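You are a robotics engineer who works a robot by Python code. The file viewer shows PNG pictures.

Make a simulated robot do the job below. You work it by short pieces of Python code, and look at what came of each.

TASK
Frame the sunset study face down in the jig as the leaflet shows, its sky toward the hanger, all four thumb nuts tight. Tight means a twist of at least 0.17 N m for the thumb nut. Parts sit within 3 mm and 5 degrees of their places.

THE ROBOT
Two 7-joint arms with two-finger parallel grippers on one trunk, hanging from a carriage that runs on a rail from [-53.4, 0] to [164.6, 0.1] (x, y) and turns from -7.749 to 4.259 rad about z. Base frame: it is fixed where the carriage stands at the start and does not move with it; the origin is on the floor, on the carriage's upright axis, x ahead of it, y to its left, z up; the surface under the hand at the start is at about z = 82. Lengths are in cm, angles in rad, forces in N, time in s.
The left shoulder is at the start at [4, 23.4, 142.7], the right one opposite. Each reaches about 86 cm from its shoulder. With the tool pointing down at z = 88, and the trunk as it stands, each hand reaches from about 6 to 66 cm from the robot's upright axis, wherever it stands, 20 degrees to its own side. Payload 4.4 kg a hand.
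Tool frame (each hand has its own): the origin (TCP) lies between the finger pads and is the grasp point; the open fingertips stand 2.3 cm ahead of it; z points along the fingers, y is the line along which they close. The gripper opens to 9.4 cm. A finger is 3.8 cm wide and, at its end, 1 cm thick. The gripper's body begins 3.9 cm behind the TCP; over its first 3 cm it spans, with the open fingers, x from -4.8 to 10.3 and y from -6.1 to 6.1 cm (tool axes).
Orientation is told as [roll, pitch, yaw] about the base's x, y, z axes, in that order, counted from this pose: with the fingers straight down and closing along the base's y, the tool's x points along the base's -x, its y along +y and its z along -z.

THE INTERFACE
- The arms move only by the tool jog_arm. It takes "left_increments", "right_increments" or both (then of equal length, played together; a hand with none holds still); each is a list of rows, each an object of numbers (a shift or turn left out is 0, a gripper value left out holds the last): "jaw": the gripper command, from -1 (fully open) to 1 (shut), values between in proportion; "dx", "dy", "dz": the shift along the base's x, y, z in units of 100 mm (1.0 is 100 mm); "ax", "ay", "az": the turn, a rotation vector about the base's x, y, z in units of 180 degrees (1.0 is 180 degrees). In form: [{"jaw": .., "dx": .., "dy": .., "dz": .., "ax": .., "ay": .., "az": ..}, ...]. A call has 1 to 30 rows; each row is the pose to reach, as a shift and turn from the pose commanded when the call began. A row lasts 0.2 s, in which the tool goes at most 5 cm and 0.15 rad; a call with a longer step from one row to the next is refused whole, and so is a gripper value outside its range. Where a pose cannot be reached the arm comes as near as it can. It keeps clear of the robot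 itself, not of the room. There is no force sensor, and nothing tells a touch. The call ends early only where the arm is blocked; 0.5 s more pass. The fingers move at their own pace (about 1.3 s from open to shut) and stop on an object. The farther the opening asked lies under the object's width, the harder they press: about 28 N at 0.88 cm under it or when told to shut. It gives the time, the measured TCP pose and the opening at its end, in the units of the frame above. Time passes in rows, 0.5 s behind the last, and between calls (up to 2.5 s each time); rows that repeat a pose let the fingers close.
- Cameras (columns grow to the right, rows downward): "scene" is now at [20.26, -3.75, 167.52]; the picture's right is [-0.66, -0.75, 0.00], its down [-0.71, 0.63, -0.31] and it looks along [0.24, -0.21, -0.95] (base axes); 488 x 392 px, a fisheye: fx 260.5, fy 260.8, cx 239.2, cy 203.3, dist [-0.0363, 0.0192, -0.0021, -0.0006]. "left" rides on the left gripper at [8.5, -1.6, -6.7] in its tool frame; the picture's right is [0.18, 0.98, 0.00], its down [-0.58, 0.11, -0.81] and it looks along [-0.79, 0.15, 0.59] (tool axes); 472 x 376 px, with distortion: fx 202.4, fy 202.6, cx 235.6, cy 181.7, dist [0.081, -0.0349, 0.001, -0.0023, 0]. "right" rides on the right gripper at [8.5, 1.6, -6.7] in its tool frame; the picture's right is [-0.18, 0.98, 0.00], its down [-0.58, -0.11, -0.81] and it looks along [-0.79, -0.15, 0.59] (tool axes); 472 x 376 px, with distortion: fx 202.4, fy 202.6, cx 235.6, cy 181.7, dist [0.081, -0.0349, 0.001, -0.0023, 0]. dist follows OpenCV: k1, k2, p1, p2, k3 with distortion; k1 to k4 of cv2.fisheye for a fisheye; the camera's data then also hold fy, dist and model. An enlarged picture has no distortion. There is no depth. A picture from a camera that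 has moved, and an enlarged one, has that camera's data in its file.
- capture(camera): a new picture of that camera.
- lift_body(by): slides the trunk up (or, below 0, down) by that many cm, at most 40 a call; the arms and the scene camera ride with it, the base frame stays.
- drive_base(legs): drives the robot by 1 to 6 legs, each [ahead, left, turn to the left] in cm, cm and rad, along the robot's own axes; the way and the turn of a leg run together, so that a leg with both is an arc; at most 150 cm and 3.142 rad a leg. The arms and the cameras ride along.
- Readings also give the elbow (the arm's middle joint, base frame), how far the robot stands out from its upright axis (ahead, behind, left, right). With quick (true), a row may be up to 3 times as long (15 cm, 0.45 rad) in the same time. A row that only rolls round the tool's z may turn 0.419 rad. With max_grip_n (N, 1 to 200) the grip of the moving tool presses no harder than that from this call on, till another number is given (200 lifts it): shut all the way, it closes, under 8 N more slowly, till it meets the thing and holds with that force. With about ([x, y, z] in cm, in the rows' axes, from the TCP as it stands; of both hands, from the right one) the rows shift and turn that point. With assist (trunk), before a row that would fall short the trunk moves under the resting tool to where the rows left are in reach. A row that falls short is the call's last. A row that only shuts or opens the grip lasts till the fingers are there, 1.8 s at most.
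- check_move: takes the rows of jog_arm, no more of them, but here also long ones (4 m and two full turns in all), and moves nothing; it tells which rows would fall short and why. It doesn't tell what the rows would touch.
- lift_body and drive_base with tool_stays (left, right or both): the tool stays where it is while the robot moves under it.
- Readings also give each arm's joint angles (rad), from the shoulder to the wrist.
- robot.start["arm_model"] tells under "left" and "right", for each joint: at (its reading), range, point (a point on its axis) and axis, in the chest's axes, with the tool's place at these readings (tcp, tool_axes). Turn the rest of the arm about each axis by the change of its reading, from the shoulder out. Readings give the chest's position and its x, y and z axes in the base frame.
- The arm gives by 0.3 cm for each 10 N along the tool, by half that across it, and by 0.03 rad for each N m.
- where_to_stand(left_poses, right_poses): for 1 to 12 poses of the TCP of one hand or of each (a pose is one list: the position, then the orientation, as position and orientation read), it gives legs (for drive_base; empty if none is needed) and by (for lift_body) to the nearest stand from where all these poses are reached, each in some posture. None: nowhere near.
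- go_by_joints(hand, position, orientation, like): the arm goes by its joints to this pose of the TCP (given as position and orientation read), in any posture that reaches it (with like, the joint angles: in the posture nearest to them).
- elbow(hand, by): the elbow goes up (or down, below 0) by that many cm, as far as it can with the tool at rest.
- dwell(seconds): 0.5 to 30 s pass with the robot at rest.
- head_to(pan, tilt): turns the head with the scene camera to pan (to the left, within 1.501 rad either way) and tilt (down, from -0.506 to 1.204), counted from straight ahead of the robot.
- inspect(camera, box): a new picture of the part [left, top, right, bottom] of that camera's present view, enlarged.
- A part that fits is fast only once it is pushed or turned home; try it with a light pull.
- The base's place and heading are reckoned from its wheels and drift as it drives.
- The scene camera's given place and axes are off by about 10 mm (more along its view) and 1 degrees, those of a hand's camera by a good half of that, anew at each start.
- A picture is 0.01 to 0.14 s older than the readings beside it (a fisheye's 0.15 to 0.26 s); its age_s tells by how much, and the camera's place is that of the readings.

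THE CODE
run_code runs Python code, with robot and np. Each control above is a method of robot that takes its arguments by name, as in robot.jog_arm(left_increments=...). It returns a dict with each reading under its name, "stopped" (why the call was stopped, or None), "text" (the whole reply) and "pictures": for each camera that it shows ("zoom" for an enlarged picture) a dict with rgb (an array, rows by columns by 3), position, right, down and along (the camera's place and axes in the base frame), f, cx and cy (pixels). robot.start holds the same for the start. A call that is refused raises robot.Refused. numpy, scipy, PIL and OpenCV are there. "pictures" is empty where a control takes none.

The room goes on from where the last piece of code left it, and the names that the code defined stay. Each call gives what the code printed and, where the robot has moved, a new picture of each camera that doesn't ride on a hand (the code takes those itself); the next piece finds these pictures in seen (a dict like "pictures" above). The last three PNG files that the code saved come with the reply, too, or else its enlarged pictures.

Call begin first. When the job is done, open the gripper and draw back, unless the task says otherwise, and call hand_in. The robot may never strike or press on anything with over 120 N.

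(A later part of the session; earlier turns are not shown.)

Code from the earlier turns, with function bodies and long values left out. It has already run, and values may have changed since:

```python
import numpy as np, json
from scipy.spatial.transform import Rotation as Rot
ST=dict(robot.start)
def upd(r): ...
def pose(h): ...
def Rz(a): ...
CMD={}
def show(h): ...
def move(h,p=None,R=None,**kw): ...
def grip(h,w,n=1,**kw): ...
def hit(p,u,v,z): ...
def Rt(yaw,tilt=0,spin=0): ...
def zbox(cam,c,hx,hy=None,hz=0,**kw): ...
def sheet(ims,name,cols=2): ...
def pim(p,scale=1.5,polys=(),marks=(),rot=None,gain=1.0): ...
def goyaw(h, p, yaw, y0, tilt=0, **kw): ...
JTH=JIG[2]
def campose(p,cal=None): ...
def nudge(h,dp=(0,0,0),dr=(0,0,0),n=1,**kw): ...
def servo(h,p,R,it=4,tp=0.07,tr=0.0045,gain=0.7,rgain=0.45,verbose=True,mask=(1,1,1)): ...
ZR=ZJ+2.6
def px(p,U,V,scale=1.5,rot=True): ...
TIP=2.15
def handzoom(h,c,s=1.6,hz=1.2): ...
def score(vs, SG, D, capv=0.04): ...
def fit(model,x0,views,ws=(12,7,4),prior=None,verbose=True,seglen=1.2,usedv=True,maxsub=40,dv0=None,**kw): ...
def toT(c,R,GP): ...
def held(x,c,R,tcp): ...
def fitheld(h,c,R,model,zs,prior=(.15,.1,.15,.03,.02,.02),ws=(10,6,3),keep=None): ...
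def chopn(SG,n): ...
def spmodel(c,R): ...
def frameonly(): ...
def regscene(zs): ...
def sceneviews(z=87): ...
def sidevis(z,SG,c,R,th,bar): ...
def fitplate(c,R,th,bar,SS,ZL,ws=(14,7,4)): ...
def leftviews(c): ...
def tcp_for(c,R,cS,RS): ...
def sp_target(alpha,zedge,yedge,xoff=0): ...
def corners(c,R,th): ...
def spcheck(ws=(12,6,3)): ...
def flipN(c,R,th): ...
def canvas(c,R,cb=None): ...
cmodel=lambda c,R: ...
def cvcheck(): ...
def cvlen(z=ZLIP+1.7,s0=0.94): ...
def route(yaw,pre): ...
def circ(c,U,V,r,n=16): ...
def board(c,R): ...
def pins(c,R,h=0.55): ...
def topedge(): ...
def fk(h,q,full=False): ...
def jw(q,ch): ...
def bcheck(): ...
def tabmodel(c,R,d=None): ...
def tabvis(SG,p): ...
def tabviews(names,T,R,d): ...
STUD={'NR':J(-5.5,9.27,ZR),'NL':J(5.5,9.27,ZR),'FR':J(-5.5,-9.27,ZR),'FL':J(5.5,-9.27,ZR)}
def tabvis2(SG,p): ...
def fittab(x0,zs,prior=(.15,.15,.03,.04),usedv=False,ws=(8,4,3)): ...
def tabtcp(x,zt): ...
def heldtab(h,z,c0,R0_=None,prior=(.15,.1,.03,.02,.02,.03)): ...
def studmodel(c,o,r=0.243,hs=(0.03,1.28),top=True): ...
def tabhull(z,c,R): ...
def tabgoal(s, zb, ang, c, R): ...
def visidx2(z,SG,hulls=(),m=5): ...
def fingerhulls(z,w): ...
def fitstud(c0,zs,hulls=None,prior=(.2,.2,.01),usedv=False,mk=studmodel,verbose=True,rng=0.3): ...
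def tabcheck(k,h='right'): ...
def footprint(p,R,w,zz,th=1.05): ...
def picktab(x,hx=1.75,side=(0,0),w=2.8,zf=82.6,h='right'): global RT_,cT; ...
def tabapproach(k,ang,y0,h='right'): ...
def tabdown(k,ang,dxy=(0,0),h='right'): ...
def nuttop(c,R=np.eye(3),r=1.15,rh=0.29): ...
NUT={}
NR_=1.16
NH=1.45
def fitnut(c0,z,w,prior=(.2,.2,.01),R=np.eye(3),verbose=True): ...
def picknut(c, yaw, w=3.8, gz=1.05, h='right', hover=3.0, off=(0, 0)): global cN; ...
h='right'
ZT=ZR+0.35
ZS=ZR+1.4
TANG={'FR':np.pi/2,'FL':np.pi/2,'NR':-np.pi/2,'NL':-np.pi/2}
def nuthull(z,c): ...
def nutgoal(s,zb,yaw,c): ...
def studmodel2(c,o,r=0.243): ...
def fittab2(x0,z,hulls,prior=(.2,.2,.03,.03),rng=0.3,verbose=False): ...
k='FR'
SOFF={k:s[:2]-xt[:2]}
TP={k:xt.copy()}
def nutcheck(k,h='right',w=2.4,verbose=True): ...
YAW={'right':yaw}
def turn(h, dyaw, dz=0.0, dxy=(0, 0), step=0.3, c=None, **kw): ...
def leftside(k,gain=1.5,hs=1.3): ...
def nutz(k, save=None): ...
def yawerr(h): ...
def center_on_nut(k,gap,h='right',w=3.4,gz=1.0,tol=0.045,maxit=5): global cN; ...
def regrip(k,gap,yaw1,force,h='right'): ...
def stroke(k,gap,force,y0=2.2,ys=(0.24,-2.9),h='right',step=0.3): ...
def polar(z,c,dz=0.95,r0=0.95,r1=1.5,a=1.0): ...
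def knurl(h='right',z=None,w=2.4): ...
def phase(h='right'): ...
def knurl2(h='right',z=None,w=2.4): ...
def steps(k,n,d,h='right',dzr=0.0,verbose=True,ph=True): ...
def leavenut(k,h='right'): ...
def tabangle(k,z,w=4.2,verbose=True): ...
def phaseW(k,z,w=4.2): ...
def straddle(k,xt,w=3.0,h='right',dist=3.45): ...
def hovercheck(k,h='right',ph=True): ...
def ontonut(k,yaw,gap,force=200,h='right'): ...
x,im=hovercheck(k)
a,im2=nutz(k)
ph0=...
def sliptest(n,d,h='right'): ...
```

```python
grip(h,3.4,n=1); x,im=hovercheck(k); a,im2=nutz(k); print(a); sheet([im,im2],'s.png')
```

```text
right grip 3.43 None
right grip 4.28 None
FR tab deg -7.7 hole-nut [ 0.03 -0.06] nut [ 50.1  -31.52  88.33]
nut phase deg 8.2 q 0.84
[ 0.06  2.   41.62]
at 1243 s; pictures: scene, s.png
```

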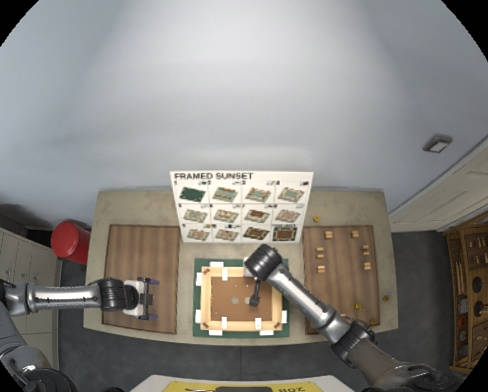

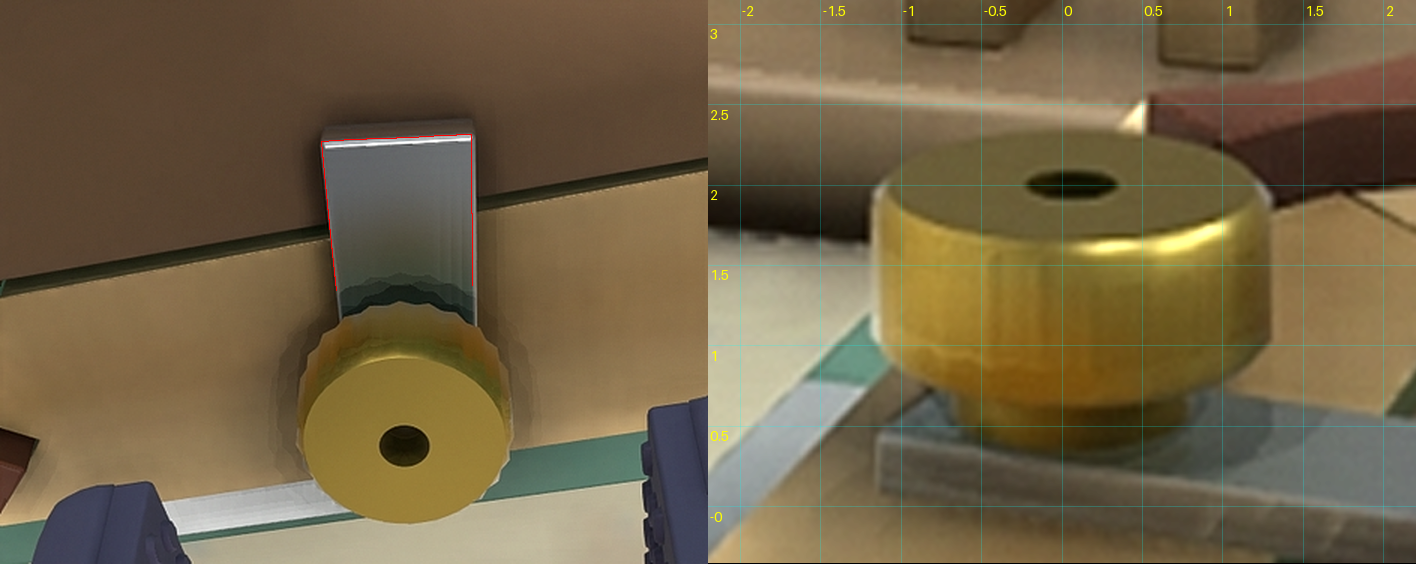

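```python
ontonut(k,-1.57,0.02); turn(h,1.6,dz=0.02,c=cN,step=0.25); print(yawerr(h).round(4)); grip(h,3.4,n=1)
x,im=hovercheck(k)
def squaretab(k,xt,target=0.04,w=3.0,h='right',dist=3.45,force=8):
    ang=TANG[k]+JTH+target; y=-TANG[k]+JTH+target; R=Rt(y); d=Rz(ang)[:,0]; n=Rz(ang)[:,1]
    p=np.r_[(STUD[k]+dist*d)[:2],ZR+TIP+0.07]
    off=np.sin(xt[3]-ang)*2.77*0.5
    grip(h,w,n=1); move(h,p+off*n+[0,0,3.0],R,verbose=False); YAW[h]=y; servo(h,p+off*n+[0,0,2.2],R,verbose=False)
    nudge(h,[0,0,-1.7],n=3); nudge(h,p+off*n-pose(h)[0],n=2)
    for i in range(5):
        z=zbox(h,STUD[k]+d*1.5+[0,0,0.6],2.0,2.0,0.8); xn,_=fitnut(np.r_[STUD[k][:2],ZT+NH+0.03],z,w,verbose=False); o,Q=z['tcp']; e=(xn-o)@Q[:,1]
        if abs(e)<0.05: break
        nudge(h,Q[:,1]*e*0.6)
    print('stud off the hand line',round(e,2),'along',round((xn-o)@Q[:,0],2))
    grip(h,0,n=1,max_grip_n=force); upd(robot.dwell(seconds=0.5)); show(h)
    z=zbox(h,STUD[k]+d*1.5+[0,0,0.6],2.0,2.0,0.8)
    grip(h,w,n=1); return pim(z,1.5,gain=1.2)
im1=squaretab(k,x); x,im2=hovercheck(k); sheet([im,im1,im2],'s.png')
```

```text
right grip 3.44 None
  centred [0.06 0.01 1.1 ] its 3 nut [-0.04 -0.03  0.  ]
right grip 2.33 None
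[-0.0001  0.002   0.004 ]
right grip 3.43 None
right grip 4.23 None
FR tab deg -7.1 hole-nut [ 0.04 -0.1 ] nut [ 50.04 -31.62  88.33]
nut phase deg 9.6 q 0.78
right grip 2.95 None
stud off the hand line 0.06 along -3.5
right grip 1.54 None
right p [ 50.   -28.15  88.87] o [ 0.007 -0.005 -1.529] w 1.54 q [ 0.01  0.22 -0.84  1.65  0.15 -1.48  0.79] t 1266.4
right grip 2.94 None
right grip 4.16 None
FR tab deg 2.1 hole-nut [ 0.02 -0.11] nut [ 50.   -31.52  88.34]
nut phase deg 9.5 q 0.77
at 1271 s; pictures: scene, s.png
```

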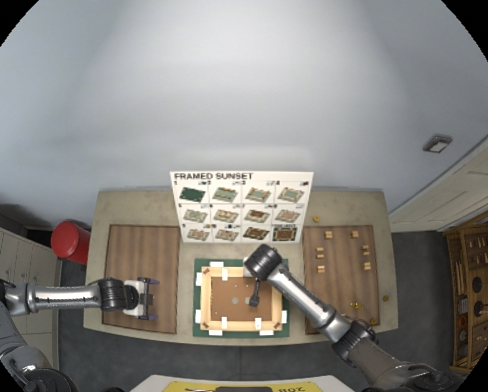

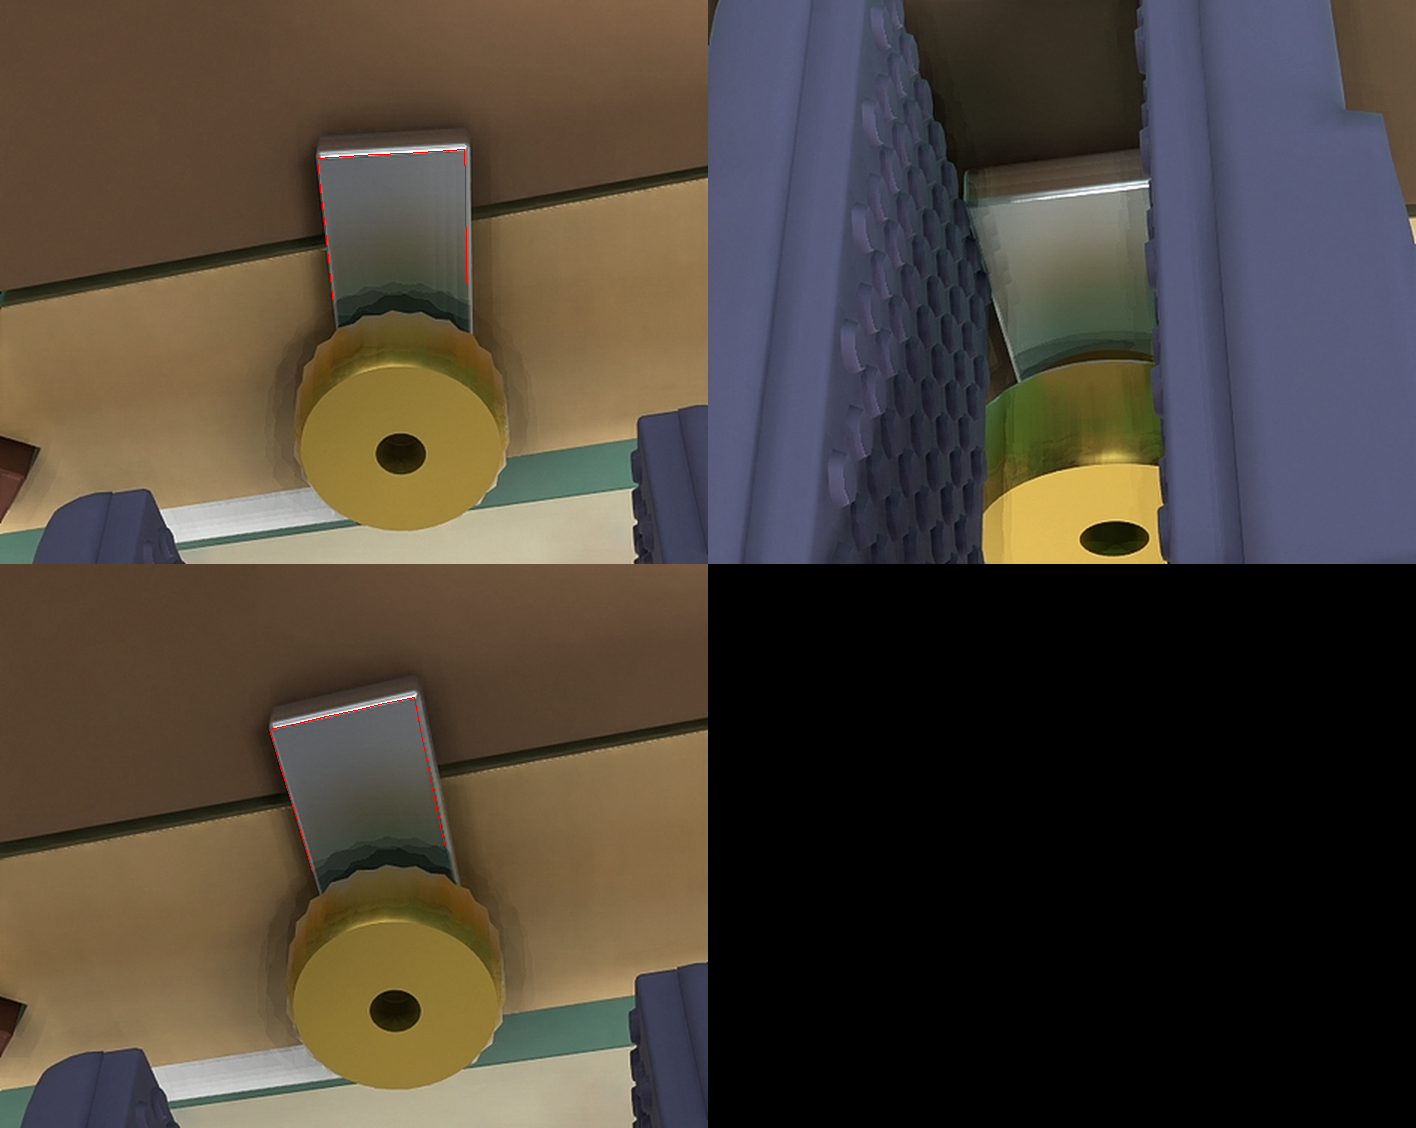

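```python
ims=[]
for d in (2.4,1.6):
    ontonut(k,-1.57+d*0.6,0.03); turn(h,-d,dz=-0.02,c=cN,step=0.2); print('lag',yawerr(h).round(4)); o_=sliptest(2,-0.1); grip(h,3.4,n=1)
    x,im=hovercheck(k); ims.append(im)
sheet(ims,'s.png')
```

```text
right grip 3.54 None
  centred [ 0.06 -0.01  1.04] its 0 nut [-0.15 -0.08 -0.02]
right grip 2.35 None
lag [ 0.0003 -0.0022  0.003 ]
yaw -2.73 slip [0.01 0.  ] lag [6. 4.] w [2.34 2.34] c [0.04 0.03 1.05]
right grip 3.44 None
right grip 4.24 None
FR tab deg 0.1 hole-nut [ 0.01 -0.16] nut [ 49.88 -31.52  88.33]
nut phase deg 11.3 q 0.74
right grip 3.44 None
  centred [ 0.05 -0.04  0.99] its 1 nut [-0.14 -0.04 -0.01]
right grip 2.34 None
lag [0.002 0.001 0.009]
yaw -2.41 slip [0.09 0.12] lag [ 6. -0.] w [2.37 2.37] c [0.17 0.02 1.  ]
right grip 3.41 None
right grip 4.2 None
FR tab deg -0.8 hole-nut [ 0.02 -0.12] nut [ 50.05 -31.6   88.33]
nut phase deg 0.3 q 0.81
at 1300 s; pictures: scene, s.png
```

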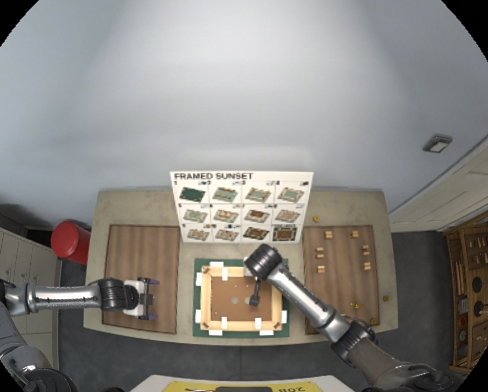

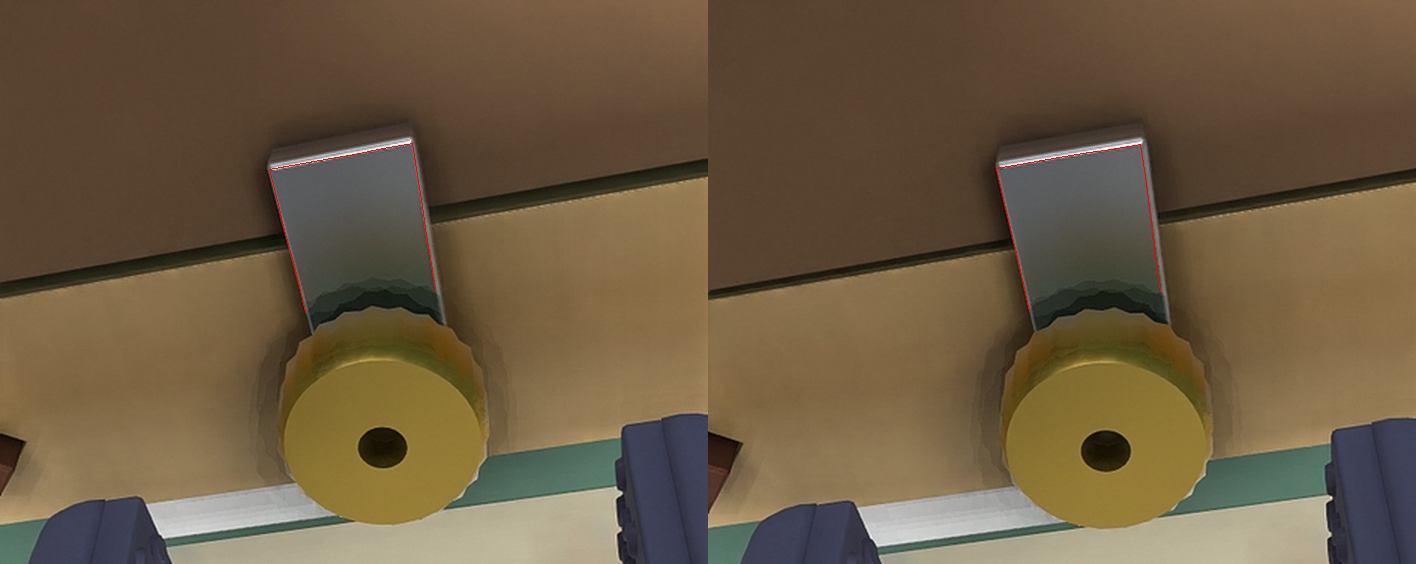

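```python
d=1.5
ontonut(k,-1.57+d*0.6,0.0); turn(h,-d,c=cN,step=0.25); print('lag',yawerr(h).round(4)); o_=sliptest(3,-0.1); grip(h,3.4,n=1)
x,im=hovercheck(k); a,im2=nutz(k); print(a); sheet([im,im2],'s.png')
```

```text
right grip 3.39 None
  centred [-0.01  0.01  1.06] its 4 nut [-0.05  0.08 -0.02]
right grip 2.36 None
lag [ 0.0066 -0.0009  0.004 ]
yaw -2.47 slip [0.09 0.09 0.09] lag [14.  6.  3.] w [2.36 2.37 2.39] c [0.1  0.03 1.07]
right grip 3.39 None
right grip 4.22 None
FR tab deg -1.5 hole-nut [ 0.07 -0.13] nut [ 50.02 -31.54  88.33]
nut phase deg 7.7 q 0.8
[ 0.11  1.97 45.63]
at 1315 s; pictures: scene, s.png
```

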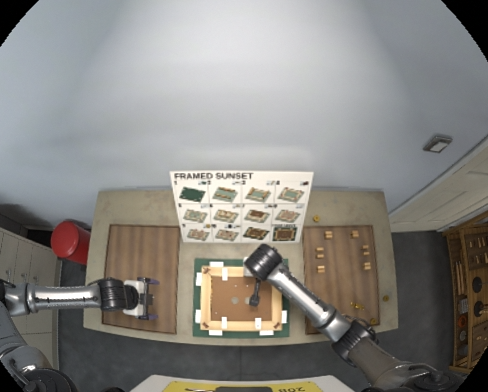

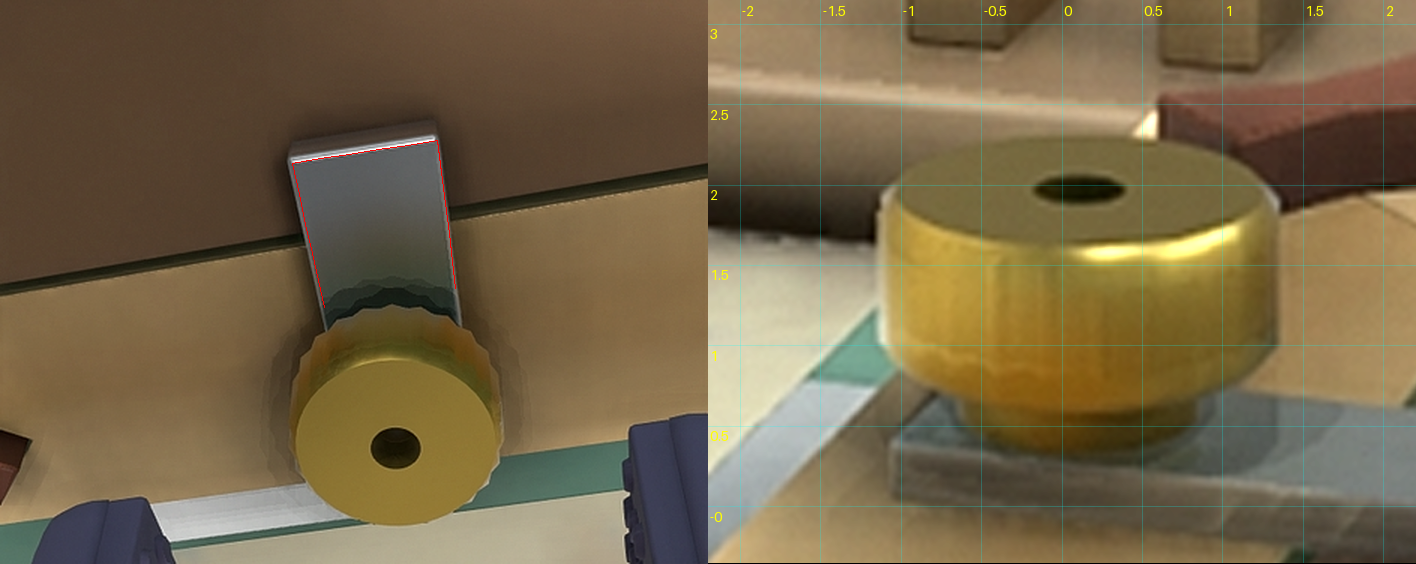

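```python
def preturn(k,target=0.052,h='right',dist=1.6):
    a0=TANG[k]+JTH; R=Rt(a0); d=Rz(a0)[:,0]
    p=np.r_[(STUD[k]+dist*d)[:2],ZR+TIP+0.08]
    move(h,np.r_[CMD[h][0][:2],94],verbose=False); grip(h,2.8,n=1)
    goyaw(h,np.r_[p[:2],94],a0,YAW[h],verbose=False,rstep=0.15); YAW[h]=a0
    move(h,p+[0,0,3.0],R,verbose=False); servo(h,p+[0,0,3.0],R,verbose=False)
    z=zbox(h,STUD[k]+Rz(a0)@[1,0,0.3],2.2,2.2,0.5); HH=fingerhulls(z,2.8)
    s,_=fitstud(STUD[k],[z],[HH],mk=studmodel2,verbose=False); xt,S=fittab2(np.r_[s[:2],ZT,a0],z,HH,prior=(.2,.2,.01,.1))
    print(k,'stud',(s-STUD[k]).round(2),'tab deg',np.degrees(xt[3]-a0).round(1),'hole-stud',(xt[:2]-s[:2]).round(2))
    STUD[k]=np.r_[(STUD[k][:2]+s[:2])/2,ZR]
    a1=a0+target; R=Rt(a1); p=np.r_[(STUD[k]+dist*Rz(a1)[:,0])[:2],ZR+TIP+0.08]; YAW[h]=a1
    move(h,p+[0,0,0.6],R,step=0.8,verbose=False); servo(h,p+[0,0,0.5],R,it=2,verbose=False); nudge(h,[0,0,p[2]-pose(h)[0][2]],n=2)
    for i in range(4):
        z=handzoom(h,[dist,0,1.5],1.2,0.9); s,_=fitstud(STUD[k],[z],[fingerhulls(z,2.8)],mk=studmodel2,verbose=False); o,Q=z['tcp']; e=(s-o)@Q[:,1]
        if abs(e)<0.06: break
        nudge(h,Q[:,1]*e*0.6)
    grip(h,0,n=1,max_grip_n=8); grip(h,2.8,n=1); nudge(h,[0,0,3.0],n=3); upd(robot.dwell(seconds=0.5))
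    z=zbox(h,STUD[k]+Rz(a0)@[1,0,0.3],2.2,2.2,0.5); HH=fingerhulls(z,2.8)
    s,_=fitstud(STUD[k],[z],[HH],mk=studmodel2,verbose=False); xt,S=fittab2(np.r_[s[:2],ZT,a1],z,HH,prior=(.2,.2,.01,.1))
    print(k,'e',round(e,2),'now tab deg',np.degrees(xt[3]-a0).round(1),'hole-stud',(xt[:2]-s[:2]).round(2)); TP[k]=xt
    return pim(z,1.1,polys=S,gain=1.2)
ims=[preturn(kk) for kk in ('FL','NL','NR')]
sheet(ims,'s.png',3)
```

```text
right grip 2.77 None
FL stud [-0.08 -0.07  0.  ] tab deg -0.8 hole-stud [0.05 0.02]
right grip 1.56 None
right grip 2.76 None
FL e 0.06 now tab deg 3.4 hole-stud [ 0.05 -0.02]
right grip 2.76 None
NL stud [0.14 0.12 0.  ] tab deg -0.4 hole-stud [-0.08 -0.27]
right grip 1.56 None
right grip 2.77 None
NL e -0.04 now tab deg 2.7 hole-stud [-0.06 -0.23]
right grip 2.77 None
NR stud [-0.12  0.2   0.  ] tab deg -0.0 hole-stud [-0.08 -0.3 ]
right grip 1.54 None
right grip 2.76 None
NR e -0.04 now tab deg 2.7 hole-stud [-0.05 -0.13]
at 1360 s; pictures: scene, s.png
```

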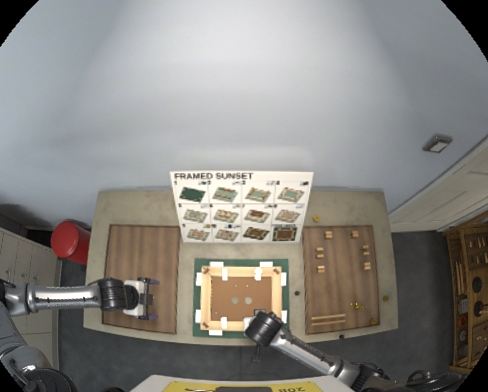

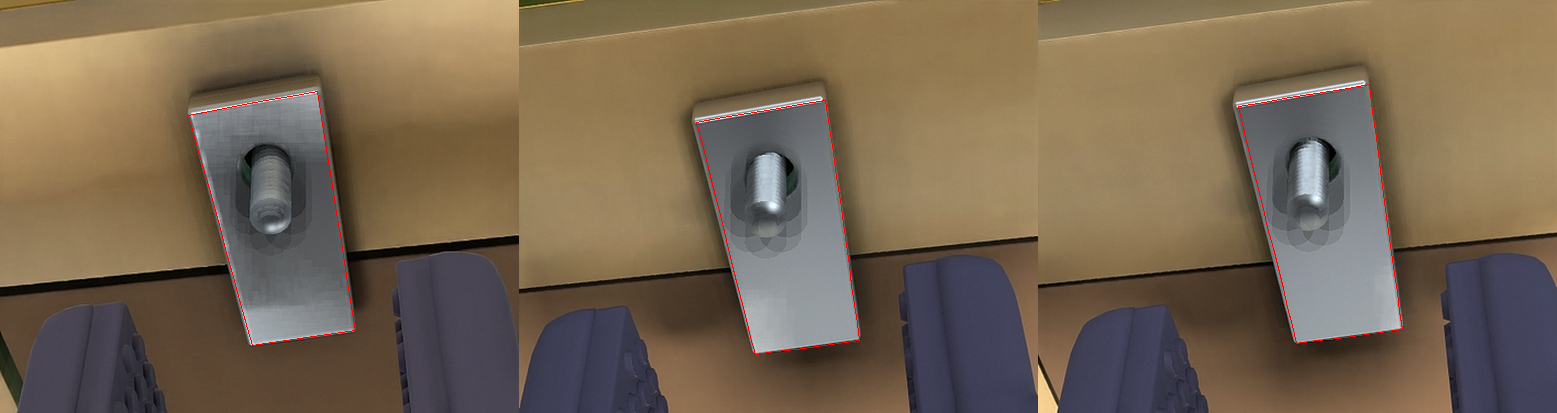

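```python
STUD['NL']=np.r_[61.1,-13.12,ZR]; STUD['NR']=np.r_[50.09,-13.12,ZR]
move(h,np.r_[CMD[h][0][:2],96],verbose=False)
goyaw(h,[0,-18.6,94],0.0,YAW[h],verbose=False); YAW[h]=0.0
ims=picknut(NUT['a'],0.0,w=3.6); sheet(ims,'s0.png')
def nutover(k,h='right'):
    yaw=TANG[k]; p,R=nutgoal(STUD[k],ZS+1.8,yaw,cN)
    move(h,np.r_[CMD[h][0][:2],96.5],verbose=False)
    goyaw(h,np.r_[p[:2],96.5],yaw,YAW[h],verbose=False); YAW[h]=yaw; move(h,p,R,step=1.0,verbose=False); servo(h,p,R)
    z=zbox(h,STUD[k]+[0,0,0.9],1.0,1.0,0.9); HH=[nuthull(z,cN)]+fingerhulls(z,2.4)
    xt,S=fittab2(np.r_[STUD[k][:2],ZT,TP[k][3]],z,HH,verbose=True,prior=(.2,.2,.01,.01))
    s,ims=fitstud(np.r_[xt[:2],ZR],[z],[HH],mk=studmodel2,rng=0.12); print('stud',(s-STUD[k]).round(2),'stud-hole',(s[:2]-xt[:2]).round(3))
    SOFF[k]=s[:2]-xt[:2]; TP[k]=xt
    sheet(ims+[pim(z,1.5,polys=S,gain=1.2)],'s.png'); return s
assert 2.25<ST['right_grip_width']<2.5
k='NL'; s=nutover(k)
```

```text
right grip 3.55 None
fit n 36 med 0.35 p90 0.56 [  0.029 -18.58   83.573]
seen [ 0.04  0.05 -0.01]
in hand [-0.08  0.12  1.1 ]
in hand [0.18 0.04 0.92]
in hand [-0.12 -0.07  0.98]
in hand [-0.01  0.02  0.97]
right grip 2.42 None
right p [ -0.06 -18.56  84.42] o [-0.001 -0.002  0.005] w 2.42 q [-0.03  1.16 -1.07  1.33  1.13 -0.47 -1.3 ] t 1375.8
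fit n 25 med 0.21 p90 0.4 [ -0.014 -18.675  83.593]
held [-0.001  0.013  0.961]
fit n 24 med 0.16 p90 0.31 [  0.018 -18.612  87.757]
lifted [0.002 0.013 0.959] 2.42
right at [ 61.19 -12.95  92.21] err [-0.1  -0.17 -0.07] [-0.001  -0.001  -0.0008] bias [-0.37 -0.19 -0.11]
fit n 17 med 0.7 p90 1.37 [ 61.022 -13.339  86.884  -1.503]
fit n 12 med 0.87 p90 1.27 [ 61.131 -13.217  86.531]
stud [ 0.03 -0.1   0.  ] stud-hole [0.109 0.122]
at 1386 s; pictures: scene, s0.png, s.png
```

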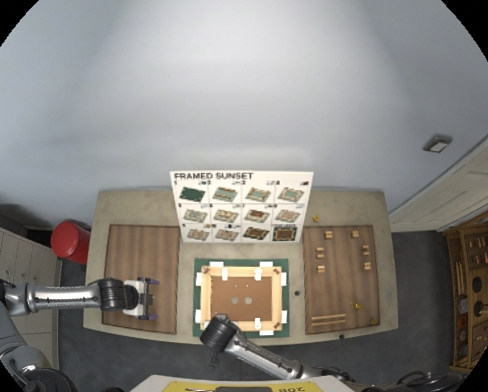

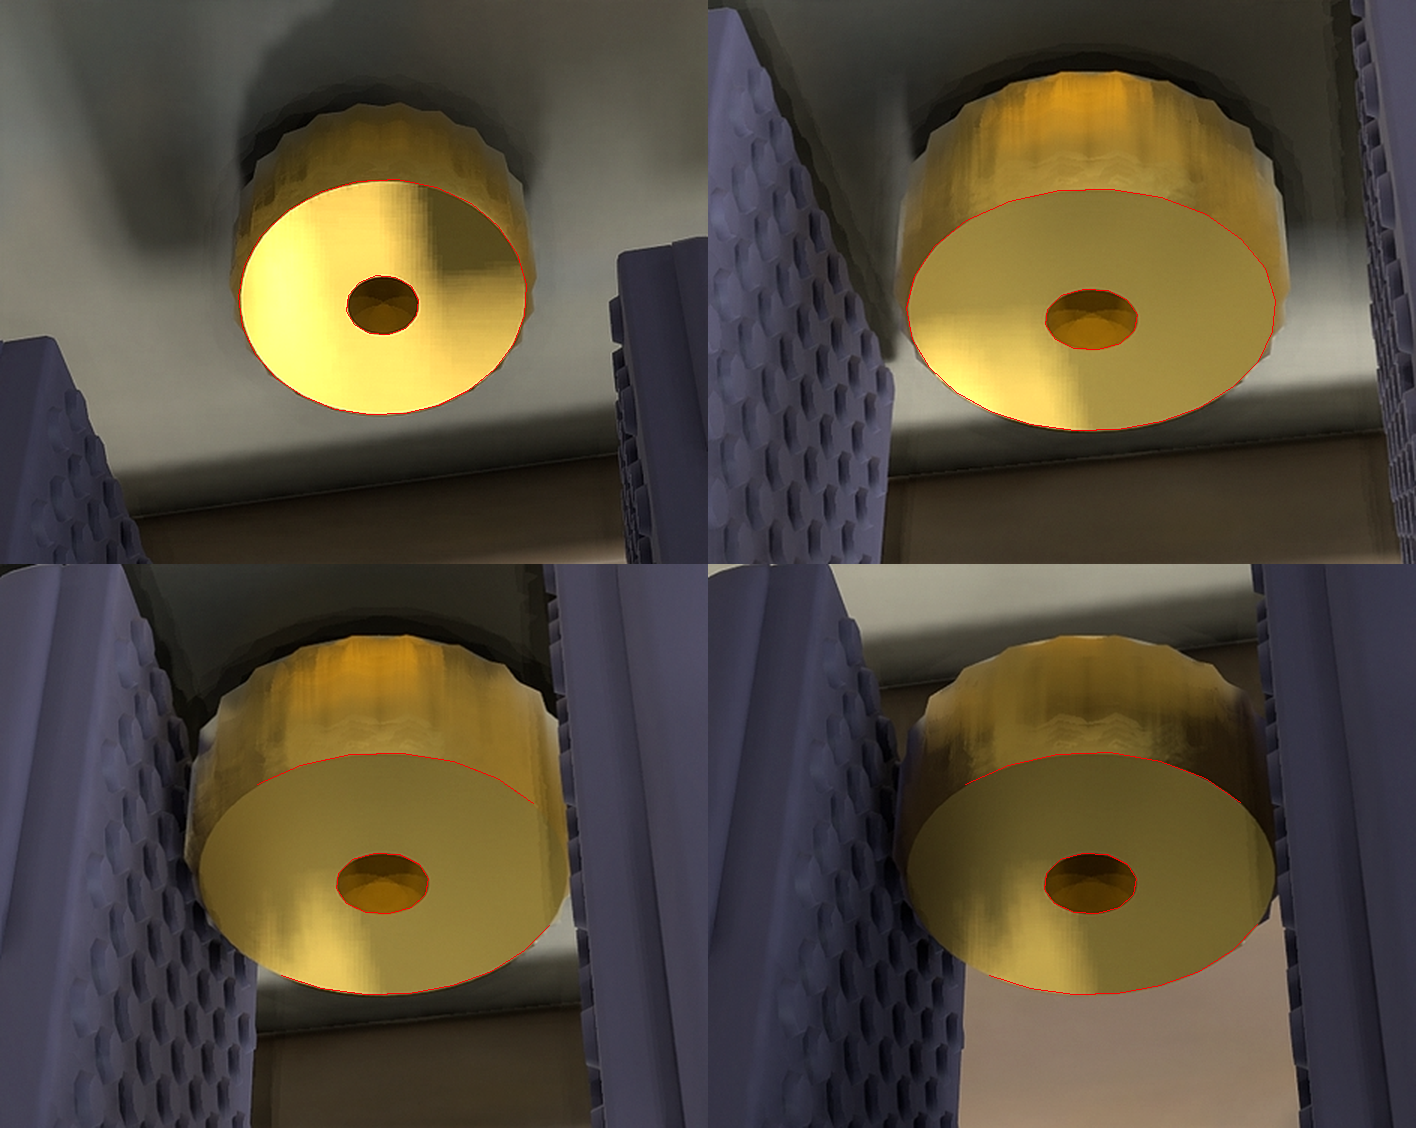

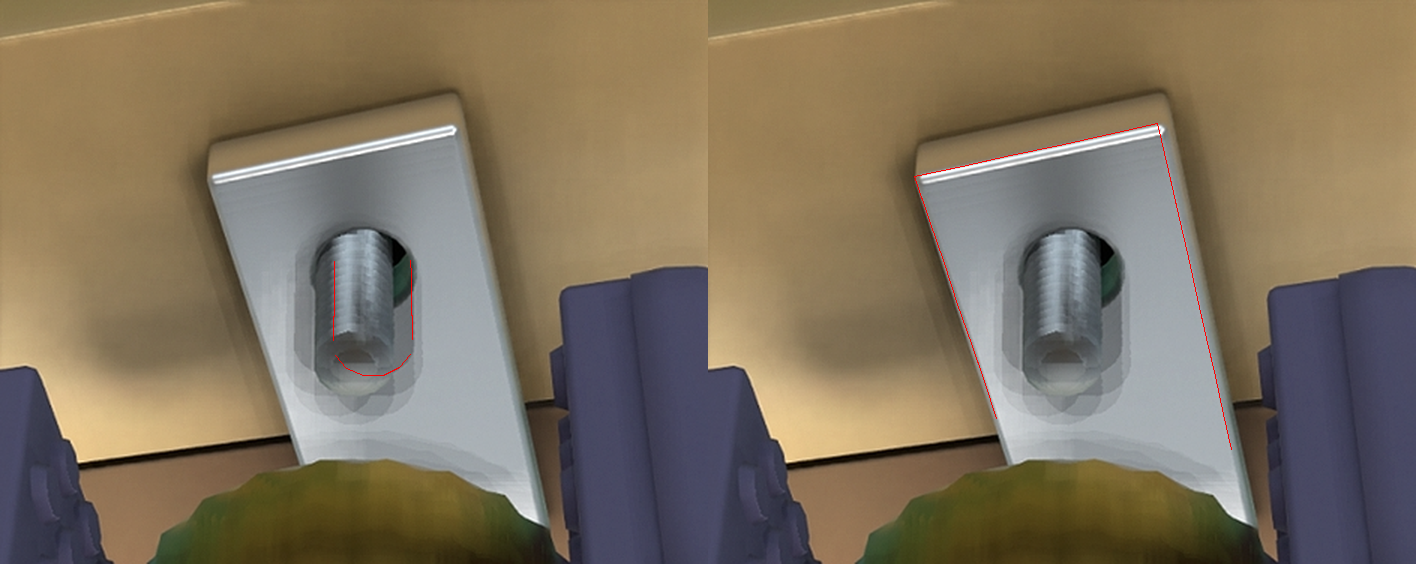

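```python
z=zbox(h,STUD[k]+[0,0,0.9],1.0,1.0,0.9)
s=hit(*px(z,354,357,1.5,False),ZS); HH=[nuthull(z,cN)]+fingerhulls(z,2.4)
xt,S=fittab2(np.r_[STUD[k][:2],ZT,TP[k][3]],z,HH,verbose=True,prior=(.2,.2,.01,.01)); SOFF[k]=s[:2]-xt[:2]; TP[k]=xt; print(s.round(2),SOFF[k].round(3))
im0=pim(z,1.5,polys=studmodel2(np.r_[s[:2],ZR],campose(z)[0]),marks=[s])
cN=np.array([0.04,0.013,0.92])
def nutland(k,s,h='right',tries=5):
    p,R=nutgoal(s,ZS+0.25,YAW[h],cN); nudge(h,p-pose(h)[0],n=4); ims=[]
    for t in range(tries):
        for i in range(6):
            e,im=nutcheck(k,verbose=False)
            if np.hypot(*e[:2])<0.06: break
            nudge(h,[e[0]*0.6,e[1]*0.6,0])
        print('over',e.round(2))
        dz=e[2]-0.38
        nudge(h,[0,0,dz],n=4); e,im=nutcheck(k); print('  depth by pose',round(ZS-(pose(h)[0][2]-cN[2]-NH),2))
        d=(e[2]+ZS-(pose(h)[0][2]-cN[2]-NH))/2
        if d>0.22: print('entered'); return True,im
        nudge(h,[0,0,-dz],n=2)
    return False,im
ok,im=nutland(k,s); sheet([im0,im],'s.png')
```

```text
fit n 18 med 0.24 p90 1.81 [ 61.018 -13.13   86.883  -1.506]
[ 61.01 -13.23  87.93] [-0.01  -0.103]
over [-0.04 -0.03 -0.37]
e [0.096 0.21  0.216] tab [ 0.171 -0.011  0.001 -0.002]
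  depth by pose 0.06
over [-0.    0.03 -0.23]
e [-0.007  0.06   0.326] tab [ 0.107 -0.007  0.001 -0.001]
  depth by pose 0.4
entered
at 1392 s; pictures: scene, s.png
```

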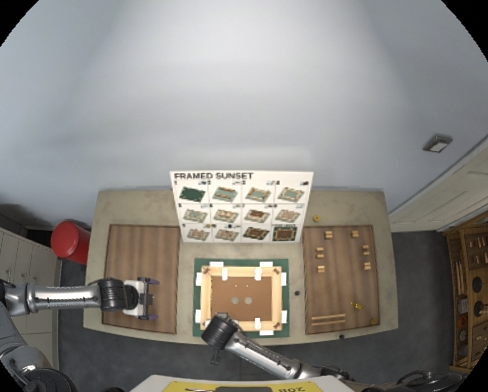

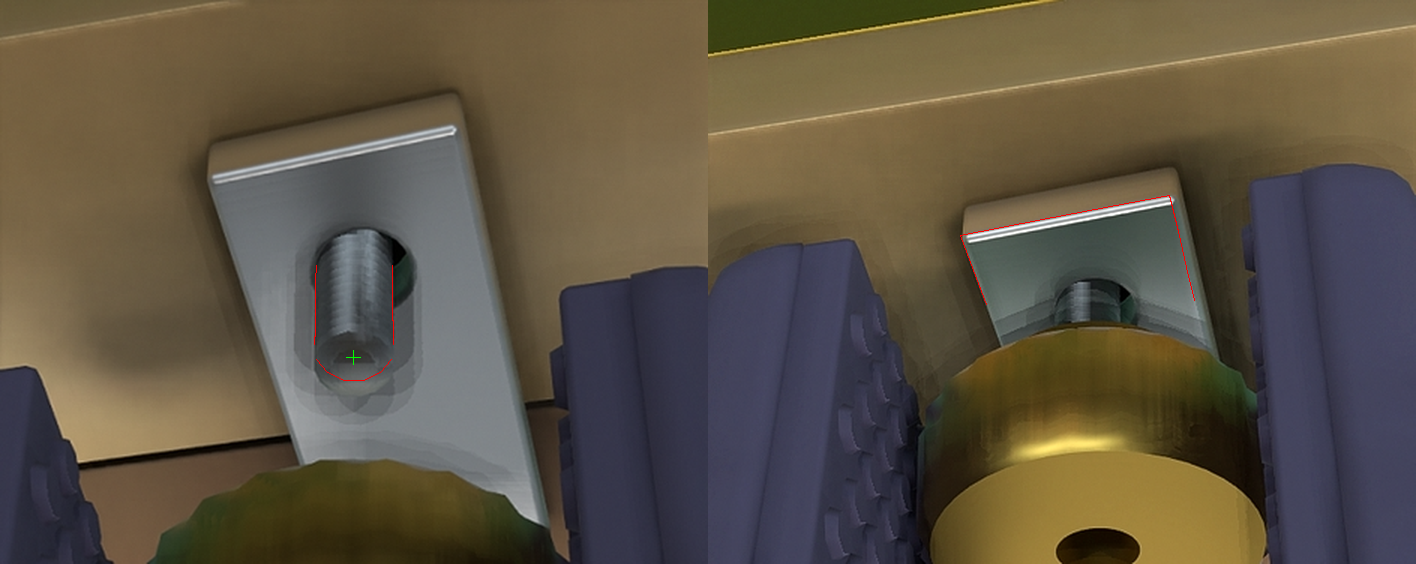

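```python
z=handzoom(h,[0,0,TIP-1.05],1.5,0.6); o,Q=z['tcp']; x,im=fitnut(o+Q@cN,z,2.4); print((Q.T@(x-o)).round(3),ST['right_grip_width'])
zl,im2=leftside(k)
sheet([im,im2,pim(zl,1.5,rot=True,gain=1.4)],'s.png')
```

```text
fit n 12 med 0.63 p90 1.05 [ 61.121 -13.482  89.054]
[-0.138  0.007  0.92 ] 2.42
at 1392 s; pictures: s.png
```

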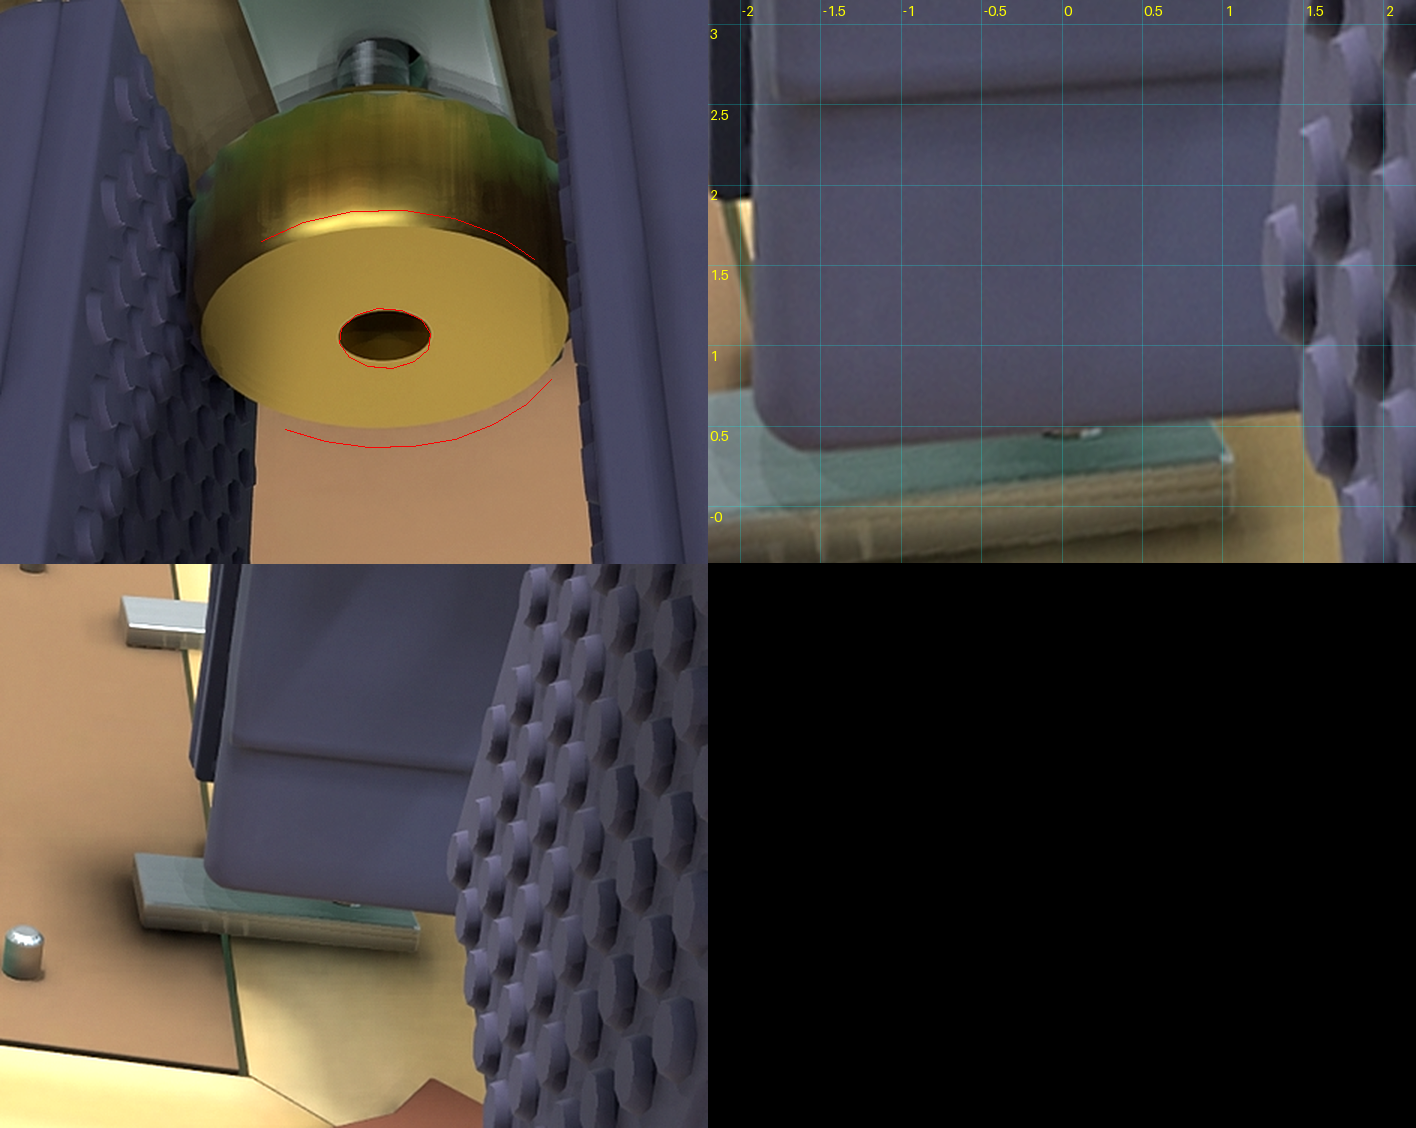

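```python
def nutpose(h='right',c0=None,w=2.4,verbose=True):
    c0=cN if c0 is None else c0
    z=handzoom(h,[0,0,TIP-1.05],1.5,0.6); o,Q=z['tcp']
    m=lambda x:nuttop(o+Q@x[:3],Q@Rot.from_rotvec([0,x[3],0]).as_matrix(),NR_,0.295); H_=fingerhulls(z,w); best=(-1,)
    g=np.arange(-0.3,0.301,0.02); D_=np.array([Q@[a,0,0] for a in g])
    for t in np.arange(-0.3,0.31,0.02):
        x0=np.r_[c0,t]; SG=m(x0); sc=score([(z,visidx2(z,SG,H_))],SG,D_)
        if sc.max()>best[0]: best=(sc.max(),x0+[g[np.argmax(sc)],0,0,0])
    x0=best[1]; vs=[(z,visidx2(z,m(x0),H_))]
    x=fit(m,x0,vs,ws=(5,3),prior=(.2,.1,.03,.2),usedv=False,seglen=0.3,verbose=verbose,thr=1.5)
    return x,pim(z,1.5,gain=1.2,polys=m(x)[vs[0][1]])
x,im=nutpose(); im.save('s.png')
bt=x[:3]+Rot.from_rotvec([0,x[3],0]).as_matrix()@[0,0,NH]; print('tilt deg',np.degrees(x[3]).round(1),'bottom in tool',bt.round(2))
```

```text
fit n 25 med 0.14 p90 0.33 [-0.096  0.01   0.912  0.125]
tilt deg 7.2 bottom in tool [0.09 0.01 2.35]
at 1392 s; pictures: s.png
```

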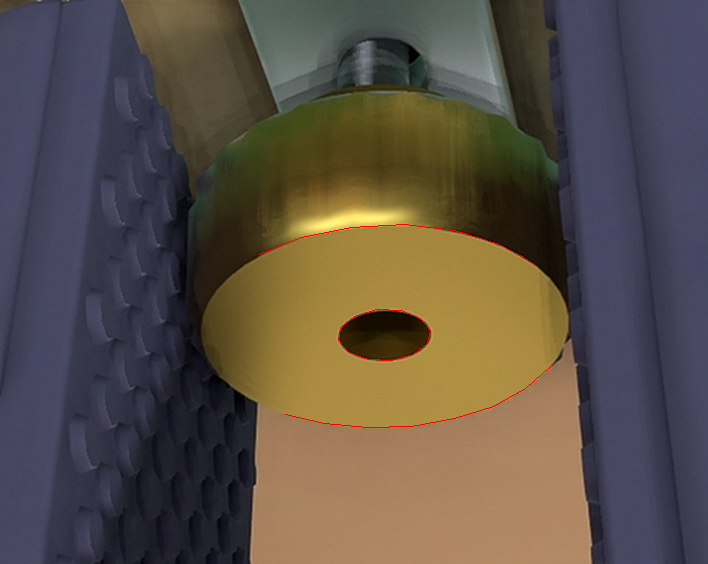

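```python
nudge(h,[0,0.03,-0.22],n=3); show(h); print(CMD[h][0].round(2))
x,im=nutpose(); e,im2=nutcheck(k); sheet([im,im2],'s.png')
```

```text
right p [ 61.06 -13.23  89.71] o [-0.004 -0.001 -1.571] w 2.42 q [-0.23  0.04 -1.03  1.67 -0.17 -1.52  1.03] t 1393.2
[ 60.88 -13.36  89.6 ]
fit n 25 med 0.13 p90 0.33 [-0.096  0.01   0.912  0.125]
e [0.11  0.231 0.555] tab [ 0.077  0.083 -0.    -0.003]
at 1393 s; pictures: scene, s.png
```

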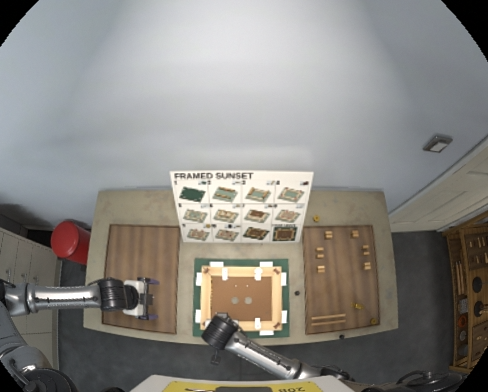

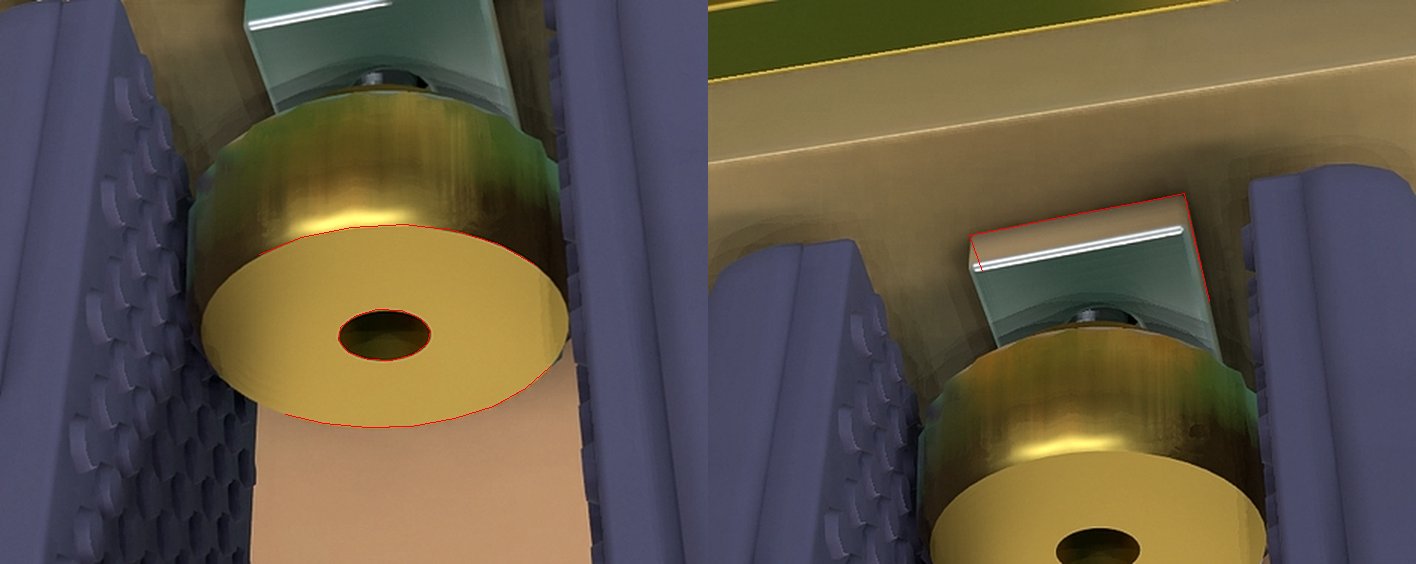

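```python
grip(h,3.3,n=1); upd(robot.dwell(seconds=0.5))
o,Q=pose(h); c0=Q.T@(np.r_[STUD[k][:2],ZT+NH+0.33]-o); print(c0.round(2))
x,im=nutpose(c0=np.r_[0,0,c0[2]],w=3.3); print(np.degrees(x[3]).round(1))
nudge(h,[0,0,0.1]); turn(h,-0.24-YAW[h],step=0.3); a,im2=nutz(k); print(a); sheet([im,im2],'s.png')
```

```text
right grip 3.31 None
[0.11 0.03 1.05]
fit n 35 med 0.13 p90 0.37 [0.165 0.024 1.08  0.005]
0.3
[ 0.03  2.29 41.3 ]
at 1396 s; pictures: scene, s.png
```

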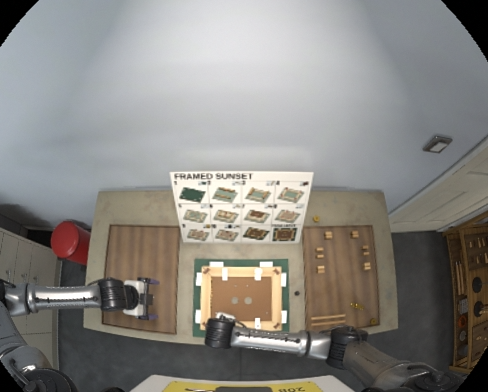

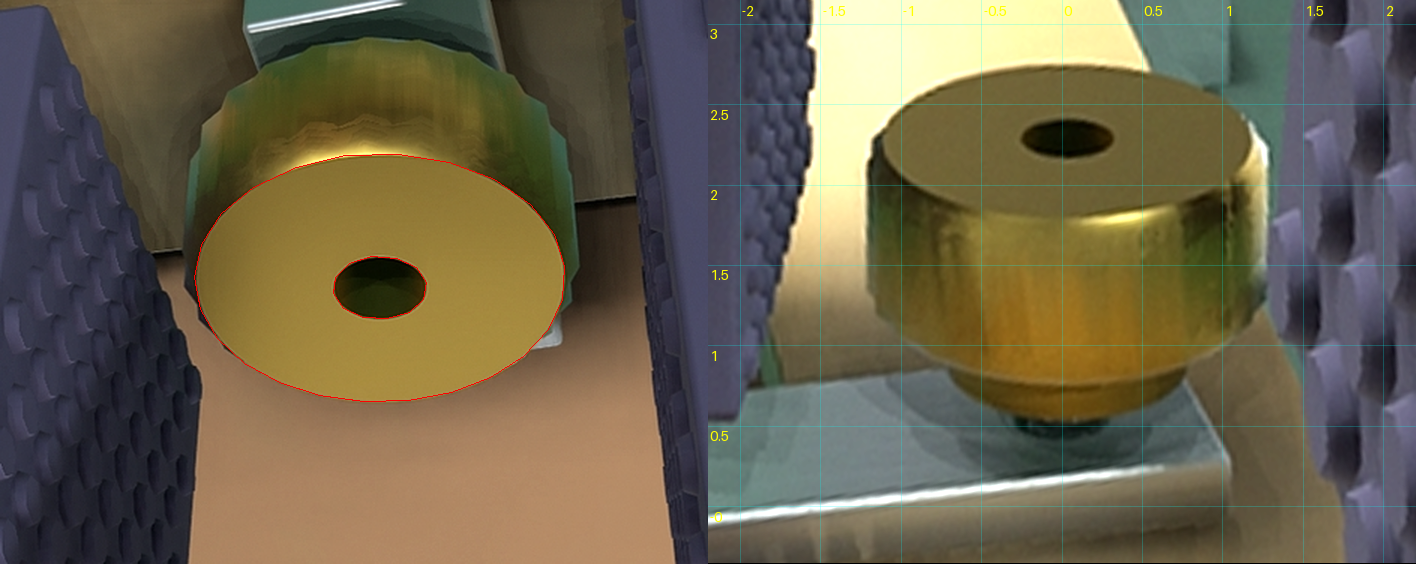

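```python
def runstroke(k,gap,y0=2.0,y1=-2.7,push=0.0,h='right',force=200,step=0.3):
    grip(h,3.4,n=1); turn(h,y0-YAW[h],step=0.4)
    center_on_nut(k,gap,h); grip(h,0,n=1,max_grip_n=force); upd(robot.dwell(seconds=0.5))
    if push: nudge(h,[0,0,-push])
    turn(h,y1-y0,dz=-0.08*(y0-y1)/6.283,c=cN,step=step); print('  lag',(yawerr(h)*1000).round(0),pose(h)[0].round(2),CMD[h][0].round(2),ST[h+'_grip_width'],np.round(ST['right_joint angles'],2))
    if push: nudge(h,[0,0,push])
move('left',[83,-18.5,98],verbose=False)
grip(h,3.4,n=1); a,imA=nutz(k); print(a)
runstroke(k,0.33,push=0.15)
runstroke(k,0.27)
grip(h,3.4,n=1); turn(h,-0.24-YAW[h],step=0.4); a,imB=nutz(k); print(a); sheet([imA,imB],'s.png')
```

```text
right grip 3.31 None
[-0.06  2.14 46.02]
right grip 3.31 None
  centred [-0.03  0.05  1.07] its 4 nut [-0.03 -0.03 -0.01]
right grip 2.35 None
  lag [-1.  1. -7.] [ 61.04 -13.    89.57] [ 60.86 -13.17  89.56] 2.35 [-0.45 -0.13 -0.74  1.67 -0.4  -1.42  1.85]
right grip 3.36 None
  centred [ 0.01 -0.02  1.14] its 3 nut [-0.05 -0.15 -0.  ]
right grip 2.41 None
  lag [ 2.  0. -3.] [ 61.   -13.15  89.66] [ 60.78 -13.23  89.61] 2.41 [-0.44 -0.13 -0.75  1.67 -0.39 -1.43  1.86]
right grip 3.39 None
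[-0.04  2.04 45.63]
at 1422 s; pictures: scene, s.png
```

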